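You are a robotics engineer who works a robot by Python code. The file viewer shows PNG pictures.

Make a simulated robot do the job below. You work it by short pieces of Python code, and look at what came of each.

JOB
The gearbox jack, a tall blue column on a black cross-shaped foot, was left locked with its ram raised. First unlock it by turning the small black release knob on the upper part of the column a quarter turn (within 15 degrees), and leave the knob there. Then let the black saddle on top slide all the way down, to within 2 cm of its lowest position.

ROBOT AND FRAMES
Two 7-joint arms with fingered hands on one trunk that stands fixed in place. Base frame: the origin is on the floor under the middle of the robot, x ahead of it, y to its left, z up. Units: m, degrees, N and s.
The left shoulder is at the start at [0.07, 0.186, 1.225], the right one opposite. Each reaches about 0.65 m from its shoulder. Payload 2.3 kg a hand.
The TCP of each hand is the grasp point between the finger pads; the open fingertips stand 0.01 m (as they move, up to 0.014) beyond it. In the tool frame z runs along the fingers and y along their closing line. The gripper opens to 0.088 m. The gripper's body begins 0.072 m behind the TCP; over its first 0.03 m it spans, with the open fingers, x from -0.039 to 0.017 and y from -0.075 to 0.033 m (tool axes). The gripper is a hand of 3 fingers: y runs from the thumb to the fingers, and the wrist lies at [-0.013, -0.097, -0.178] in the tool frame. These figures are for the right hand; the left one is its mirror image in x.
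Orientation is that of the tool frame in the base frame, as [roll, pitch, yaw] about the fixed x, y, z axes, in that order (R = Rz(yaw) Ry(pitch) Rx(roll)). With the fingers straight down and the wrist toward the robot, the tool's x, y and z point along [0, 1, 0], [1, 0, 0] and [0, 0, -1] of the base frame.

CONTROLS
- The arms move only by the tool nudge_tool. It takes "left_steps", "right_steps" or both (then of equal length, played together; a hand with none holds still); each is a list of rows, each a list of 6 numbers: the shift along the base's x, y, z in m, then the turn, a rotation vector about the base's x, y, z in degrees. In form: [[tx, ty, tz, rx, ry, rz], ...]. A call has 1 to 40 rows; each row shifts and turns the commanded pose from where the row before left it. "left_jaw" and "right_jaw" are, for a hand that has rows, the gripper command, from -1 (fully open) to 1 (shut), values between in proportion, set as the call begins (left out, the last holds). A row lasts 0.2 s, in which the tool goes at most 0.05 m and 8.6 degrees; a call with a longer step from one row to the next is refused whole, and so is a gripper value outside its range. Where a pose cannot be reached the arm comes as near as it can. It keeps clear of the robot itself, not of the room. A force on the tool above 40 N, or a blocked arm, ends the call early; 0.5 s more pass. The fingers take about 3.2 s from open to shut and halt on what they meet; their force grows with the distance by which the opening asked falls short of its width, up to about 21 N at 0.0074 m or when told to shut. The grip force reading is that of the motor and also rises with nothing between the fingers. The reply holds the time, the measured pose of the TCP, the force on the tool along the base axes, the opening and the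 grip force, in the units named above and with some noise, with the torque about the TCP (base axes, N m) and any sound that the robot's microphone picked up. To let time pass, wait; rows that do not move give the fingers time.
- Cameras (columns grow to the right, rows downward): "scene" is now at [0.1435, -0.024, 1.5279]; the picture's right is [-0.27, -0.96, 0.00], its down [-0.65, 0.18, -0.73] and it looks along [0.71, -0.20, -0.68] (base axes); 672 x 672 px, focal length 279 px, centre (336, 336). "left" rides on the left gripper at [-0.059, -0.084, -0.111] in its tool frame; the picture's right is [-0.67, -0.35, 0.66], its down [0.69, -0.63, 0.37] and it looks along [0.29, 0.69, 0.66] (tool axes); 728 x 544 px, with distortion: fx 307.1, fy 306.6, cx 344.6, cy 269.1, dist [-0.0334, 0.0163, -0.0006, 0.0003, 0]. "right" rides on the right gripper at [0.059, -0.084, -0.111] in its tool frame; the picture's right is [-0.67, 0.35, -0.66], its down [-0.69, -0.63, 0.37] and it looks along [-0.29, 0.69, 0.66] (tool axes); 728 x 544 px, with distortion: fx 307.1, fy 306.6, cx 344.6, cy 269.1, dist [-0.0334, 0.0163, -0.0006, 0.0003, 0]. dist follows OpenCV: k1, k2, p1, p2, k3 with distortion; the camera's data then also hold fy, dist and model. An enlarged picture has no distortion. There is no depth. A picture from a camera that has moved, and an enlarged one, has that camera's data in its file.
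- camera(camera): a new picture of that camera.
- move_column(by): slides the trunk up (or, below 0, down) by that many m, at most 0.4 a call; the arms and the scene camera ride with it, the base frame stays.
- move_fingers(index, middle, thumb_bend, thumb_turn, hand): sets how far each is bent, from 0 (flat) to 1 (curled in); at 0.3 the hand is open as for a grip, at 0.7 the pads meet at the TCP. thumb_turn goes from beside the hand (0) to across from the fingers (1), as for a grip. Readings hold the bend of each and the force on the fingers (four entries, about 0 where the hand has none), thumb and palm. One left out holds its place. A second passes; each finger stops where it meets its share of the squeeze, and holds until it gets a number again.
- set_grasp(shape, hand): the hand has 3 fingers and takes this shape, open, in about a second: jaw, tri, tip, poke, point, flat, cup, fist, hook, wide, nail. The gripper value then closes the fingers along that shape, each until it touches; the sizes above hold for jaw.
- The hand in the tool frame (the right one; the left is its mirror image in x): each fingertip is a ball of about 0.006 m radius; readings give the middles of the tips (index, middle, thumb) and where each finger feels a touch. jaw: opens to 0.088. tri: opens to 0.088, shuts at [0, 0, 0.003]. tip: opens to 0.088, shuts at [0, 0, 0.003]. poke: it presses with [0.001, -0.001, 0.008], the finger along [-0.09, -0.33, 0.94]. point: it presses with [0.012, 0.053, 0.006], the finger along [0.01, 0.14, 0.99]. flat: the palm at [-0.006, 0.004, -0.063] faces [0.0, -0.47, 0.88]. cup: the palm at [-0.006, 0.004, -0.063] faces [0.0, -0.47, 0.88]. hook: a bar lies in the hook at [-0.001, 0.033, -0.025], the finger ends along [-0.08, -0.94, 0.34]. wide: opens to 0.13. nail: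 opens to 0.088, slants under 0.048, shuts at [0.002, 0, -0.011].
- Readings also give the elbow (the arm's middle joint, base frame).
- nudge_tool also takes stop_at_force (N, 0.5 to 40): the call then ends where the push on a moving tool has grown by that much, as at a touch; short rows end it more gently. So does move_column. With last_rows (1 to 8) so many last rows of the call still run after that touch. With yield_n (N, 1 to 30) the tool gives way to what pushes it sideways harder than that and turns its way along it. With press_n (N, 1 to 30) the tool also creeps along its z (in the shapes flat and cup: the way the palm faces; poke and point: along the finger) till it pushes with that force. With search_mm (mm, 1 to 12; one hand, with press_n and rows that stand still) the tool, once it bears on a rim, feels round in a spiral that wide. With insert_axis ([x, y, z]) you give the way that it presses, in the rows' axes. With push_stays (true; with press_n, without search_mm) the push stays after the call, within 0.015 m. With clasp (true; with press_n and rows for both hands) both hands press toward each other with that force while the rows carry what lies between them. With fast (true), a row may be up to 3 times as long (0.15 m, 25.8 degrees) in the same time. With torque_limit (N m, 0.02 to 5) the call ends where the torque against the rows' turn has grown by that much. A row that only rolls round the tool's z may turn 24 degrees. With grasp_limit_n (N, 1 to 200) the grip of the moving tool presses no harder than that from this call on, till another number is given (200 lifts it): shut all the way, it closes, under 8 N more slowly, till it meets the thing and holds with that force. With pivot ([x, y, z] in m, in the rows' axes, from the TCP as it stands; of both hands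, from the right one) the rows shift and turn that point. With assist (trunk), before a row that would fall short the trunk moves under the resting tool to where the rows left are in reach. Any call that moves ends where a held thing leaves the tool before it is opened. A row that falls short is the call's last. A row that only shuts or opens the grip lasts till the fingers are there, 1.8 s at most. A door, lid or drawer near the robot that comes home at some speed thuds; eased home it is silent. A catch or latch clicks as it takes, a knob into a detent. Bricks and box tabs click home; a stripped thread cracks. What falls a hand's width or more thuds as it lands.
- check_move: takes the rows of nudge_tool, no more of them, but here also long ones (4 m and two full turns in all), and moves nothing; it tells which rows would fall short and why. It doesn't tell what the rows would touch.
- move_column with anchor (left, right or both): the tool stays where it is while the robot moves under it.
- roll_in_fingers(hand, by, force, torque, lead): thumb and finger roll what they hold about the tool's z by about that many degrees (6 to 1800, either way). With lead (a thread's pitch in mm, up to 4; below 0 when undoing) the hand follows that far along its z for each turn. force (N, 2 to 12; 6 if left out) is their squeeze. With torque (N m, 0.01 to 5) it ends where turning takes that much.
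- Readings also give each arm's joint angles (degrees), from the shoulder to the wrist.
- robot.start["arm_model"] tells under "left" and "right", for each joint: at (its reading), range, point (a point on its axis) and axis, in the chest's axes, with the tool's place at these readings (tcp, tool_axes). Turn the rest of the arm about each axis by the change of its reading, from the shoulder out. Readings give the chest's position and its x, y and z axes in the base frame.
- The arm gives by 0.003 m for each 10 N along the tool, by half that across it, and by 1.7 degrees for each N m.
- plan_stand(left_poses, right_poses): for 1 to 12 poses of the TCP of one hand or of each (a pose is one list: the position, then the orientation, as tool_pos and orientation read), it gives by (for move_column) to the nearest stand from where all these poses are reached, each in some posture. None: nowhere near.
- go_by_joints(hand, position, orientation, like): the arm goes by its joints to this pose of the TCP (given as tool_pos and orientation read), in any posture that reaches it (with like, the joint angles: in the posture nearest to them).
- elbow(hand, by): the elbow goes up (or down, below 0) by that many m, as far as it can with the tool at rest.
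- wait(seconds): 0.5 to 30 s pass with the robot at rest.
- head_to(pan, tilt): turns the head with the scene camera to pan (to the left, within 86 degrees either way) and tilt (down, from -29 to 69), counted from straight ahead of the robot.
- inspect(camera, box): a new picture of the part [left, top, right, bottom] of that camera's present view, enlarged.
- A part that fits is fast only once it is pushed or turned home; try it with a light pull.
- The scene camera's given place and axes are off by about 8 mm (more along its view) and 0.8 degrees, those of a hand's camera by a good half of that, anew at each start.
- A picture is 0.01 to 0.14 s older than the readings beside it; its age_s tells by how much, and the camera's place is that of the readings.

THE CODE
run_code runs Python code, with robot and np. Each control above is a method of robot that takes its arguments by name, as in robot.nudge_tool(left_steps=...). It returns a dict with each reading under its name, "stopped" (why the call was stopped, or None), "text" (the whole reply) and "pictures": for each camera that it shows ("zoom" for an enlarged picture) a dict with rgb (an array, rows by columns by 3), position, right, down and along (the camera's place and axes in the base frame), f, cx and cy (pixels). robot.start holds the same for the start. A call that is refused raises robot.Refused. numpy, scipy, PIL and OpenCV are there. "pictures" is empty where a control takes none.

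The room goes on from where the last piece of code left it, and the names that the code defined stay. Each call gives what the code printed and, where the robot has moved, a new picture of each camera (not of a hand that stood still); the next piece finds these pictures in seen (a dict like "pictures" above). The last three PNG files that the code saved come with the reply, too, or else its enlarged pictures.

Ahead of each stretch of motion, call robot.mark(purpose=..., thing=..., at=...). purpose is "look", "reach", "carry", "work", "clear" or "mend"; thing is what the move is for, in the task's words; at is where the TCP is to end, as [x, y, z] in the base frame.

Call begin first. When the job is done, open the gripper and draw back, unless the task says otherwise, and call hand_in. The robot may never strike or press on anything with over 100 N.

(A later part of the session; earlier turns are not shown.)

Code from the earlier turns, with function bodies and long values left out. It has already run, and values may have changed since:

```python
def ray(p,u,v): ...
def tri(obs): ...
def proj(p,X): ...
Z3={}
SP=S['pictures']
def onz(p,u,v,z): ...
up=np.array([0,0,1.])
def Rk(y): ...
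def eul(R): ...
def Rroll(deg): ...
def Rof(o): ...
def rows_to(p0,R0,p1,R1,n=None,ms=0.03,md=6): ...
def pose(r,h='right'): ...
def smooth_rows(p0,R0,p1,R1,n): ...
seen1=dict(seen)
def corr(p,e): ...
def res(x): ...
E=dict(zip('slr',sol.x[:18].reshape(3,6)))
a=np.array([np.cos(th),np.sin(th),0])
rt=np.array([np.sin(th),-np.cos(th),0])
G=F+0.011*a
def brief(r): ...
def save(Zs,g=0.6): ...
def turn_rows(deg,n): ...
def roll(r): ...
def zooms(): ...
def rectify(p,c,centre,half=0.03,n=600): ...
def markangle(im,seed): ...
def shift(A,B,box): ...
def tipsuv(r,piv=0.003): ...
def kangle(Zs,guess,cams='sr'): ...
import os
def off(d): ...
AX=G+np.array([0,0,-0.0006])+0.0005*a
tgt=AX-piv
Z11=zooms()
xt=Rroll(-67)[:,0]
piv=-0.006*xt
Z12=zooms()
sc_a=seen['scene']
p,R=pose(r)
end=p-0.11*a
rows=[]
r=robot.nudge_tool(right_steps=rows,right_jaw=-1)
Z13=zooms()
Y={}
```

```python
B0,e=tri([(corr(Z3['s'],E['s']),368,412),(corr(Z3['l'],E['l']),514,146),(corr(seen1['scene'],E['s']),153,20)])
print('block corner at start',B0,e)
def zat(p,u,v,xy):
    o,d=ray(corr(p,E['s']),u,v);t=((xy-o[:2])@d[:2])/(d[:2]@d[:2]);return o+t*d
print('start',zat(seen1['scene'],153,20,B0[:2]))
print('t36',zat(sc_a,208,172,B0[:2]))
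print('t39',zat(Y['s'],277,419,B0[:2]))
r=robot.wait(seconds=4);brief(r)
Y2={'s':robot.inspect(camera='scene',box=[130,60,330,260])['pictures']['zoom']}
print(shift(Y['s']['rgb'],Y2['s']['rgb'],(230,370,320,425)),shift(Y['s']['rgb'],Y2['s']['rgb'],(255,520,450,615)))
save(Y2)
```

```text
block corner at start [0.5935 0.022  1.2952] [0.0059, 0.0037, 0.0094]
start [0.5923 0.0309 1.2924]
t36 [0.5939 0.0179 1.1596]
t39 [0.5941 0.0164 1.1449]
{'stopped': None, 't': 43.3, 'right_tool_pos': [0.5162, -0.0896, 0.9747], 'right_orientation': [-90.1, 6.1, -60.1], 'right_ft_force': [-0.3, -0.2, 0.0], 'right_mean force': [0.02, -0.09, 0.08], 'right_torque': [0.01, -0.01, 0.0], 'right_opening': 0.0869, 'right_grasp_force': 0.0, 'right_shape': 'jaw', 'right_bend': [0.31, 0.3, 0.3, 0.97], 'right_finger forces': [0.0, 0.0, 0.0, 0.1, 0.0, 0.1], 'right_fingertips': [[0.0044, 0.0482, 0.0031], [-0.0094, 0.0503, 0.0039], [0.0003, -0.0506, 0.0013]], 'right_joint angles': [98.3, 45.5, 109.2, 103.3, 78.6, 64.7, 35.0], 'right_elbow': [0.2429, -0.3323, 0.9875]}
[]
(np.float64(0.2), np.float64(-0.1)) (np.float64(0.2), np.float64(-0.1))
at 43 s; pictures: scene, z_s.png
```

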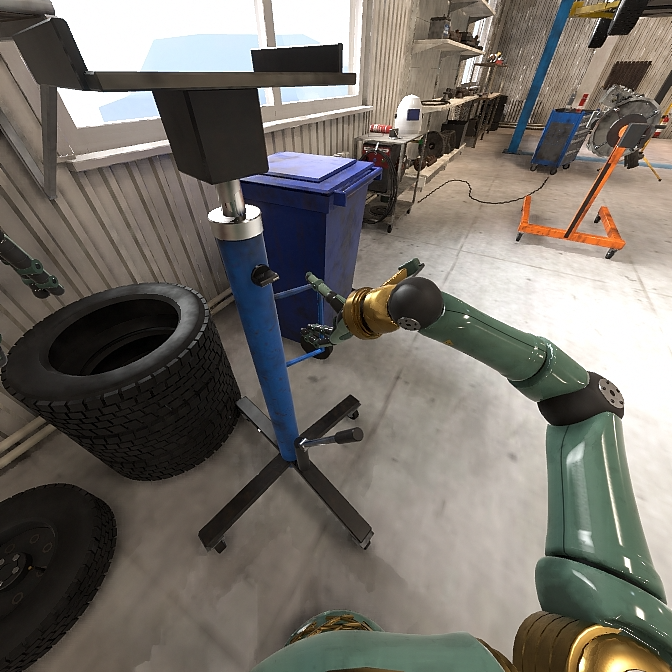

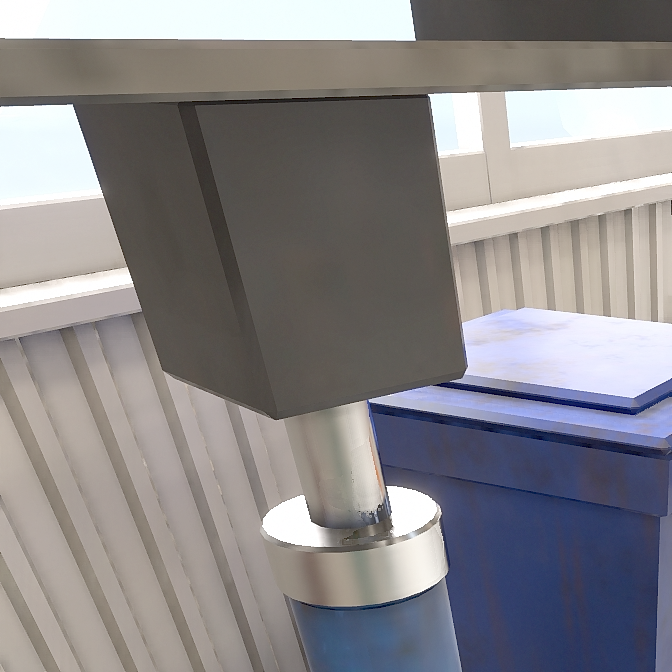

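```python
C=np.array([0.655,0.0004,0])
def pc(X): return np.array([(X-C)@a,(X-C)@rt,X[2]])
c0,e=tri([(corr(Z3['s'],E['s']),218,360),(corr(Z3['l'],E['l']),488,68)]);print('near-left bottom, start',c0,pc(c0),e)
for uv in [(212,337),(630,215),(425,163)]:
    print(uv,pc(onz(corr(Z3['s'],E['s']),*uv,c0[2]+0.012)))
print('right cam near-right',pc(onz(corr(SP['right'],E['r']),440,172,c0[2]+0.012)))
Y3={'s':robot.inspect(camera='scene',box=[70,0,370,300])['pictures']['zoom']};save(Y3)
sc=corr(seen['scene'],E['s'])
def onplane(p,u,v,al):
    o,d=ray(p,u,v);return o+d*(al-(o-C)@a)/(d@a)
for uv in [(101,91),(94,72),(355,73),(355,84),(290,72),(290,86)]:
    print(uv,pc(onplane(sc,*uv,pc(c0)[0])))
p,R=pose(r);print('tcp',pc(p),[pc(t) for t in p+np.array(r['right_fingertips'])@R.T])
pl,Rl=pose(r,'left');print('left tips',[pc(t) for t in pl+np.array(r['left_fingertips'])@Rl.T])
```

```text
near-left bottom, start [0.4734 0.0647 1.3939] [-0.1257 -0.146   1.3939] [0.0006, 0.0006]
(212, 337) [-0.1311 -0.146   1.4059]
(630, 215) [-0.1225  0.1514  1.4059]
(425, 163) [0.1384 0.1559 1.4059]
right cam near-right [-0.124   0.1479  1.4059]
(101, 91) [-0.1257 -0.1478  1.244 ]
(94, 72) [-0.1257 -0.147   1.2547]
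(355, 73) [-0.1257  0.1487  1.2564]
(355, 84) [-0.1257  0.1495  1.2458]
(290, 72) [-0.1257  0.0405  1.2564]
(290, 86) [-0.1257  0.0389  1.245 ]
tcp [-0.1652  0.0091  0.9747] [array([-0.1622,  0.0084,  0.9263]), array([-0.1614, -0.0056,  0.9257]), array([-0.1638,  0.0148,  1.025 ])]
left tips [array([-0.076 , -0.248 ,  1.0897]), array([-0.0683, -0.2599,  1.0881]), array([-0.1584, -0.3013,  1.0905])]
at 43 s; pictures: z_s.png
```

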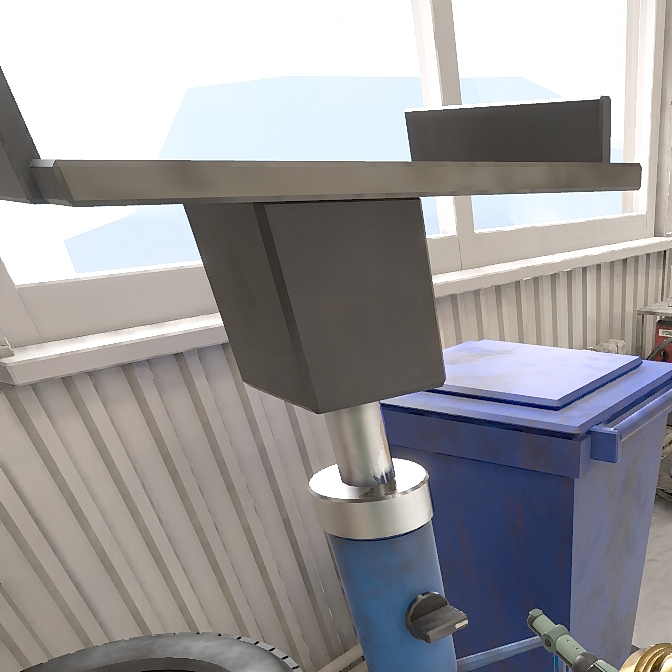

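```python
p,R=pose(r)
tgt=p+0.055*a+np.array([0,0,0.275])
robot.mark(purpose='reach',thing='black saddle',at=[float(x) for x in tgt])
r=robot.move_column(by=0.275);brief(r)
assert r['stopped'] is None
p,R=pose(r)
r=robot.nudge_tool(right_steps=smooth_rows(p,R,tgt,R,7),right_jaw=0.0);brief(r)
assert r['stopped'] is None and np.linalg.norm(r['right_ft_force'])<4
box=[170,200,370,400]
W0=robot.inspect(camera='scene',box=box)['pictures']['zoom']
robot.mark(purpose='work',thing='black saddle',at=[float(x) for x in tgt-[0,0,0.022]])
r=robot.nudge_tool(right_steps=[[0,0,-0.004,0,0,0]]*3+[[0,0,-0.002,0,0,0]]*12,stop_at_force=9);brief(r)
W1=robot.inspect(camera='scene',box=box)['pictures']['zoom']
save({'w0':W0,'w1':W1})
```

```text
{'stopped': None, 't': 47.1, 'right_tool_pos': [0.5157, -0.0896, 1.2504], 'right_orientation': [-90.1, 6.2, -60.3], 'right_ft_force': [0.0, -0.6, 0.2], 'right_torque': [0.02, 0.04, 0.05], 'right_opening': 0.0869, 'right_grasp_force': 0.0, 'right_shape': 'jaw', 'right_bend': [0.31, 0.3, 0.3, 0.97], 'right_finger forces': [0.1, 0.0, 0.0, 0.1, 0.1, 0.0], 'right_fingertips': [[0.0044, 0.0482, 0.0031], [-0.0094, 0.0503, 0.0039], [0.0003, -0.0506, 0.0013]], 'right_joint angles': [98.0, 45.6, 109.6, 103.7, 78.3, 64.9, 35.3], 'right_elbow': [0.2441, -0.3339, 1.2644]}
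[]
{'stopped': None, 't': 49.4, 'right_tool_pos': [0.5638, -0.0627, 1.2506], 'right_orientation': [-90.1, 6.1, -60.3], 'right_ft_force': [0.3, -0.1, -0.1], 'right_torque': [0.0, -0.01, 0.01], 'right_opening': 0.0431, 'right_grasp_force': 0.0, 'right_shape': 'jaw', 'right_bend': [0.5, 0.5, 0.51, 1.0], 'right_finger forces': [0.0, 0.0, 0.0, 0.1, 0.1, 0.0], 'right_fingertips': [[0.0041, 0.0275, 0.0039], [-0.0093, 0.0283, 0.0031], [0.0, -0.029, 0.003]], 'right_joint angles': [98.7, 33.3, 107.2, 85.3, 77.8, 61.9, 28.5], 'right_elbow': [0.271, -0.2953, 1.2693], "right joints allow a turn about the tool's z of": [140.0, -330.0]}
["right joints allow a turn about the tool's z of: [140.0, -330.0]"]
{'stopped': "stopped in row 15 (right hand): the force on the tool changed by as much as was asked; the commanded pose now lies on the row's line, as far along as the tool got", 't': 53.0, 'right_tool_pos': [0.5626, -0.0624, 1.2235], 'right_orientation': [-89.4, 6.1, -60.0], 'right_ft_force': [1.7, -1.0, 11.4], 'right_torque': [-0.01, 0.0, 0.0], 'right_opening': 0.0465, 'right_grasp_force': 0.1, 'right_shape': 'jaw', 'right_bend': [0.5, 0.5, 0.49, 1.0], 'right_finger forces': [0.0, 0.0, 0.0, 0.0, 10.8, 0.1], 'right_fingertips': [[0.0041, 0.0275, 0.0039], [-0.0093, 0.0283, 0.0031], [-0.0002, -0.0325, 0.0016]], 'right_touch': [None, None, [0.0003, -0.0292, 0.0021]], 'right_joint angles': [94.8, 35.2, 105.1, 88.9, 74.1, 57.4, 30.8], 'right_elbow': [0.2696, -0.3007, 1.2523], "right joints allow a turn about the tool's z of": [140.0, -320.0]}
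["right joints allow a turn about the tool's z of: [140.0, -320.0]", "stopped in row 15 (right hand): the force on the tool changed by as much as was asked; the commanded pose now lies on the row's line, as far along as the tool got"]
at 53 s; pictures: scene, right, left, z_w0.png, z_w1.png
```

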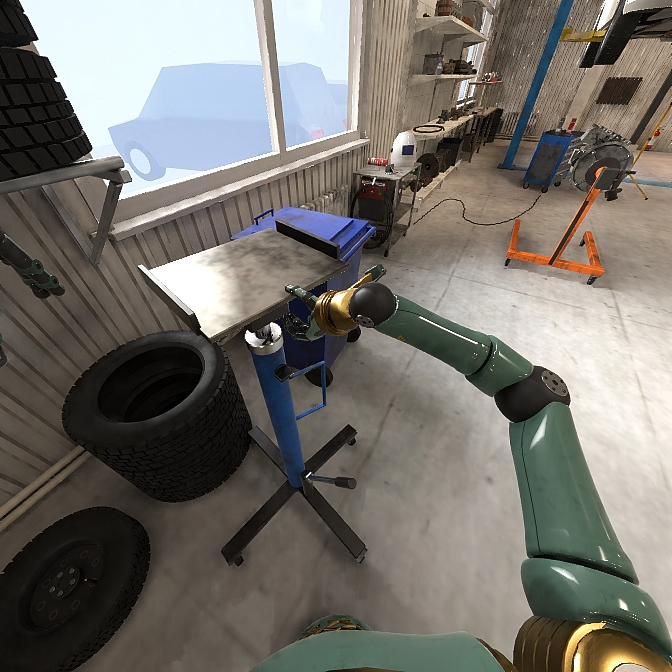

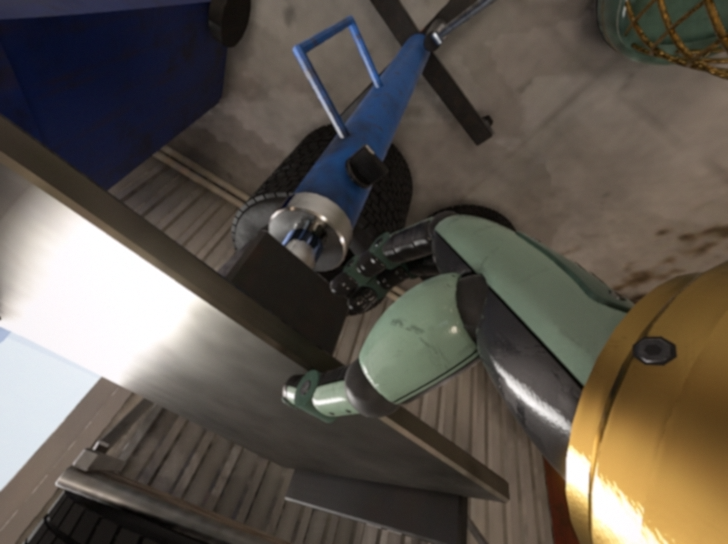

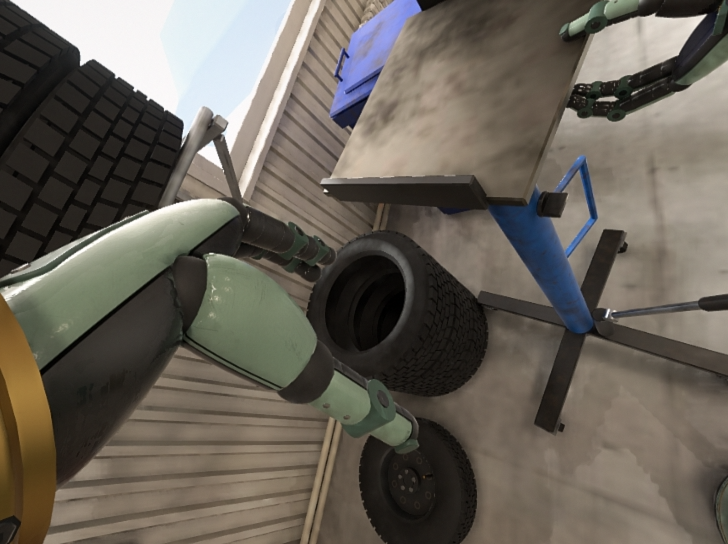

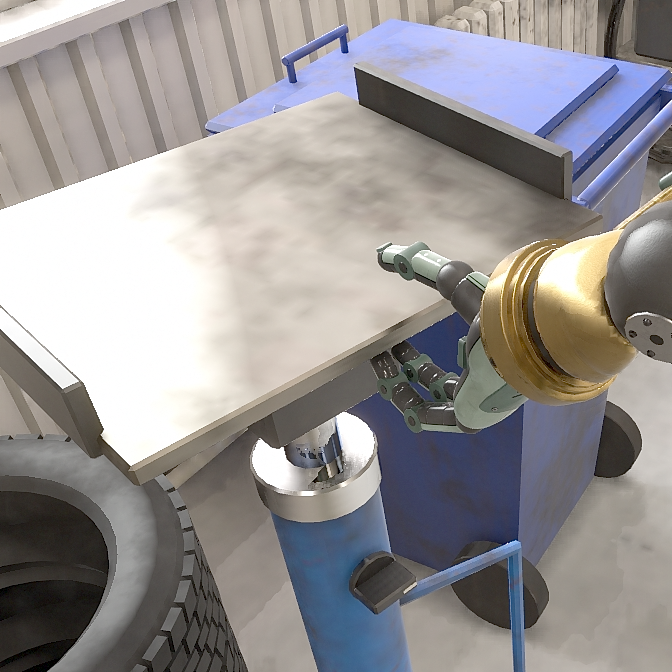

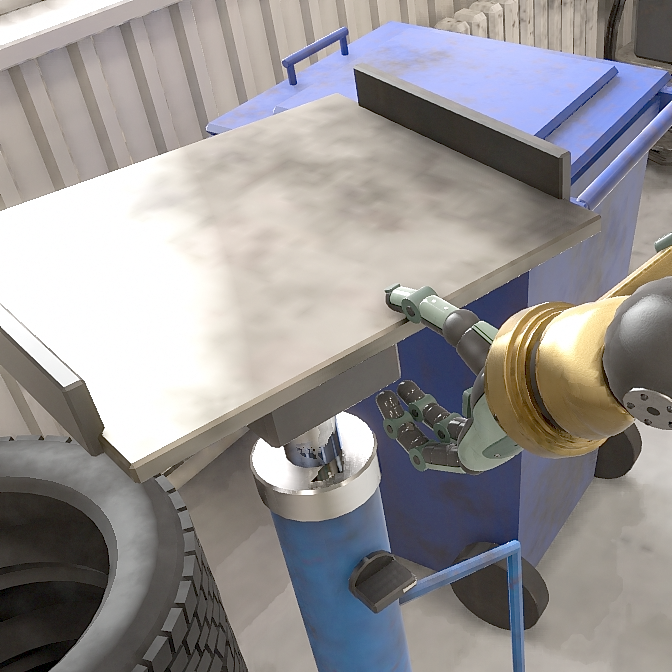

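```python
print('block',shift(W0['rgb'],W1['rgb'],(245,405,310,450)),'collar',shift(W0['rgb'],W1['rgb'],(250,480,385,530)))
p,R=pose(r)
rows=[[float(x) for x in np.r_[-a*s_+up*z_,0,0,0]] for s_,z_ in zip([0,0.002,0.012,0.024,0.03,0.03,0.022,0.01],[0.01,0.009,0.005,0,0,0,0,0])]
print(robot.check_move(right_steps=rows)['text'])
robot.mark(purpose='clear',thing='black saddle',at=[float(x) for x in p+np.sum(rows,0)[:3]])
r=robot.nudge_tool(right_steps=rows,right_jaw=-1);brief(r)
Zf={'s':robot.inspect(camera='scene',box=[262,352,302,392])['pictures']['zoom']}
kangle(Zf,-90,'s')
ft=robot.inspect(camera='scene',box=[200,390,390,580])['pictures']['zoom']
print('foot shift px',shift(Z3['f']['rgb'],ft['rgb'],(60,540,170,635)),shift(Z3['f']['rgb'],ft['rgb'],(510,530,610,625)))
save(Zf)
```

```text
block (np.float64(-0.2), np.float64(-0.9)) collar (np.float64(-0.2), np.float64(-0.9))
every row is in reach
right fingertips at the last pose, as now bent (base frame): [[0.455, -0.127, 1.216], [0.447, -0.115, 1.217], [0.454, -0.129, 1.277]]
{'stopped': None, 't': 55.8, 'right_tool_pos': [0.4512, -0.1262, 1.2436], 'right_orientation': [-90.1, 6.1, -60.2], 'right_ft_force': [0.4, 0.0, 0.6], 'right_torque': [-0.01, 0.0, 0.01], 'right_opening': 0.0849, 'right_grasp_force': 0.1, 'right_shape': 'jaw', 'right_bend': [0.33, 0.3, 0.18, 0.97], 'right_finger forces': [0.1, 0.1, 0.0, 0.0, 0.1, 0.0], 'right_fingertips': [[0.005, 0.0454, 0.0026], [-0.009, 0.049, 0.0032], [0.0003, -0.0502, 0.0013]], 'right_joint angles': [100.2, 63.0, 109.9, 123.8, 83.6, 64.7, 39.9], 'right_elbow': [0.1894, -0.3813, 1.2602], "right joints allow a turn about the tool's z of": [100.0, -360.0]}
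["right joints allow a turn about the tool's z of: [100.0, -360.0]"]
s (np.float64(-89.25), np.int64(4197), np.float64(423.7), np.float64(303.7))
foot shift px (np.float64(1.2), np.float64(0.9)) (np.float64(-0.3), np.float64(0.8))
at 56 s; pictures: scene, right, rect.png, z_s.png
```

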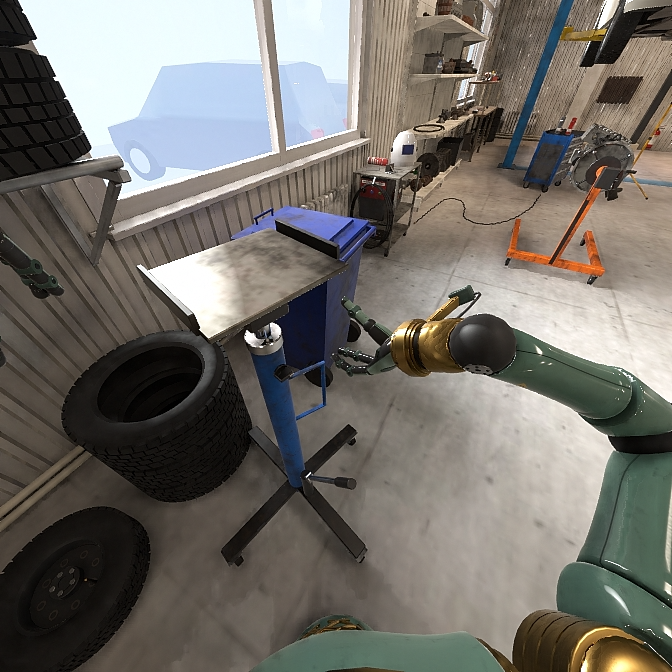

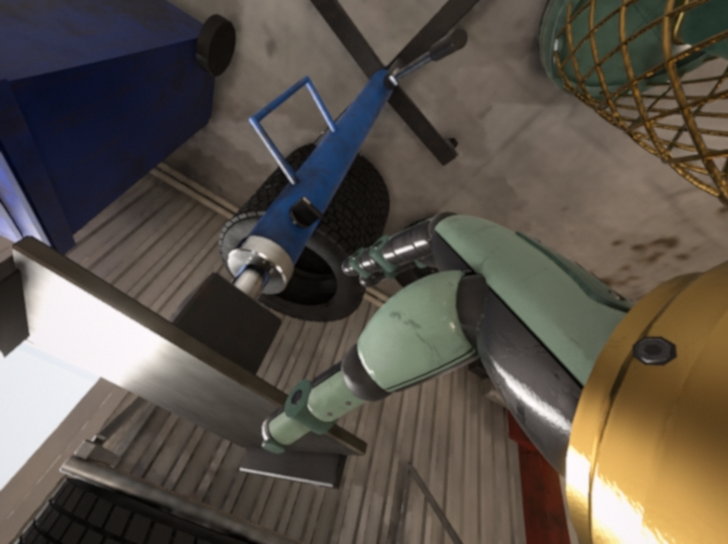

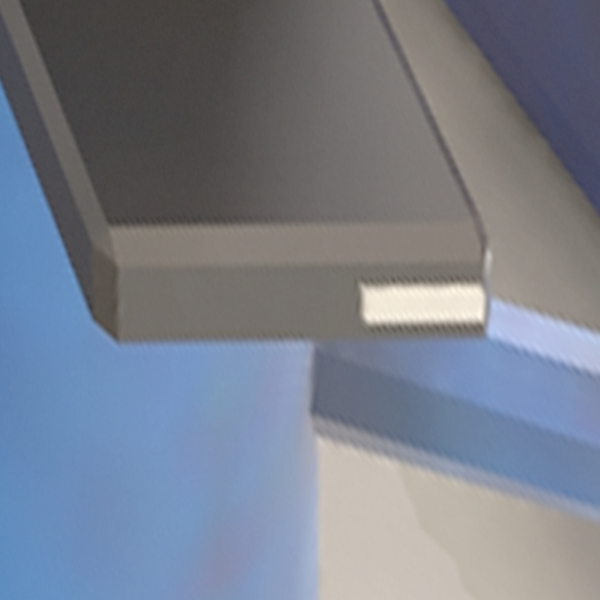

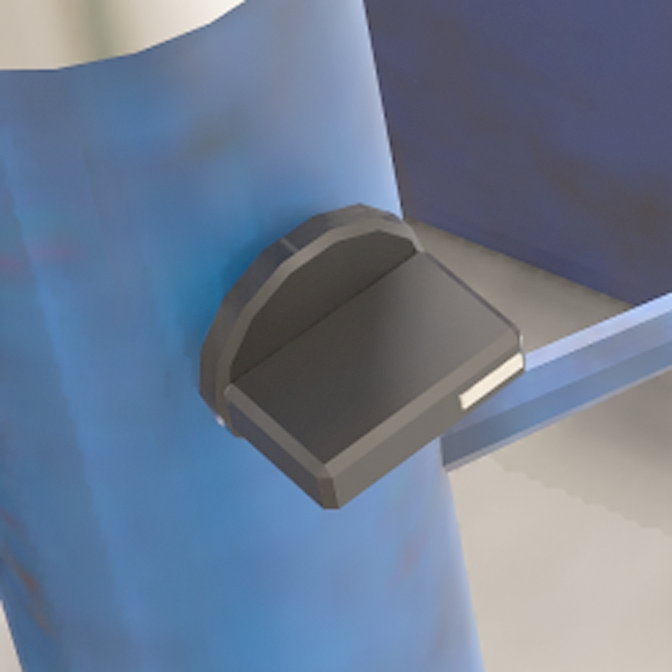

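Request:
hand_in()

```text
Handed in.
```

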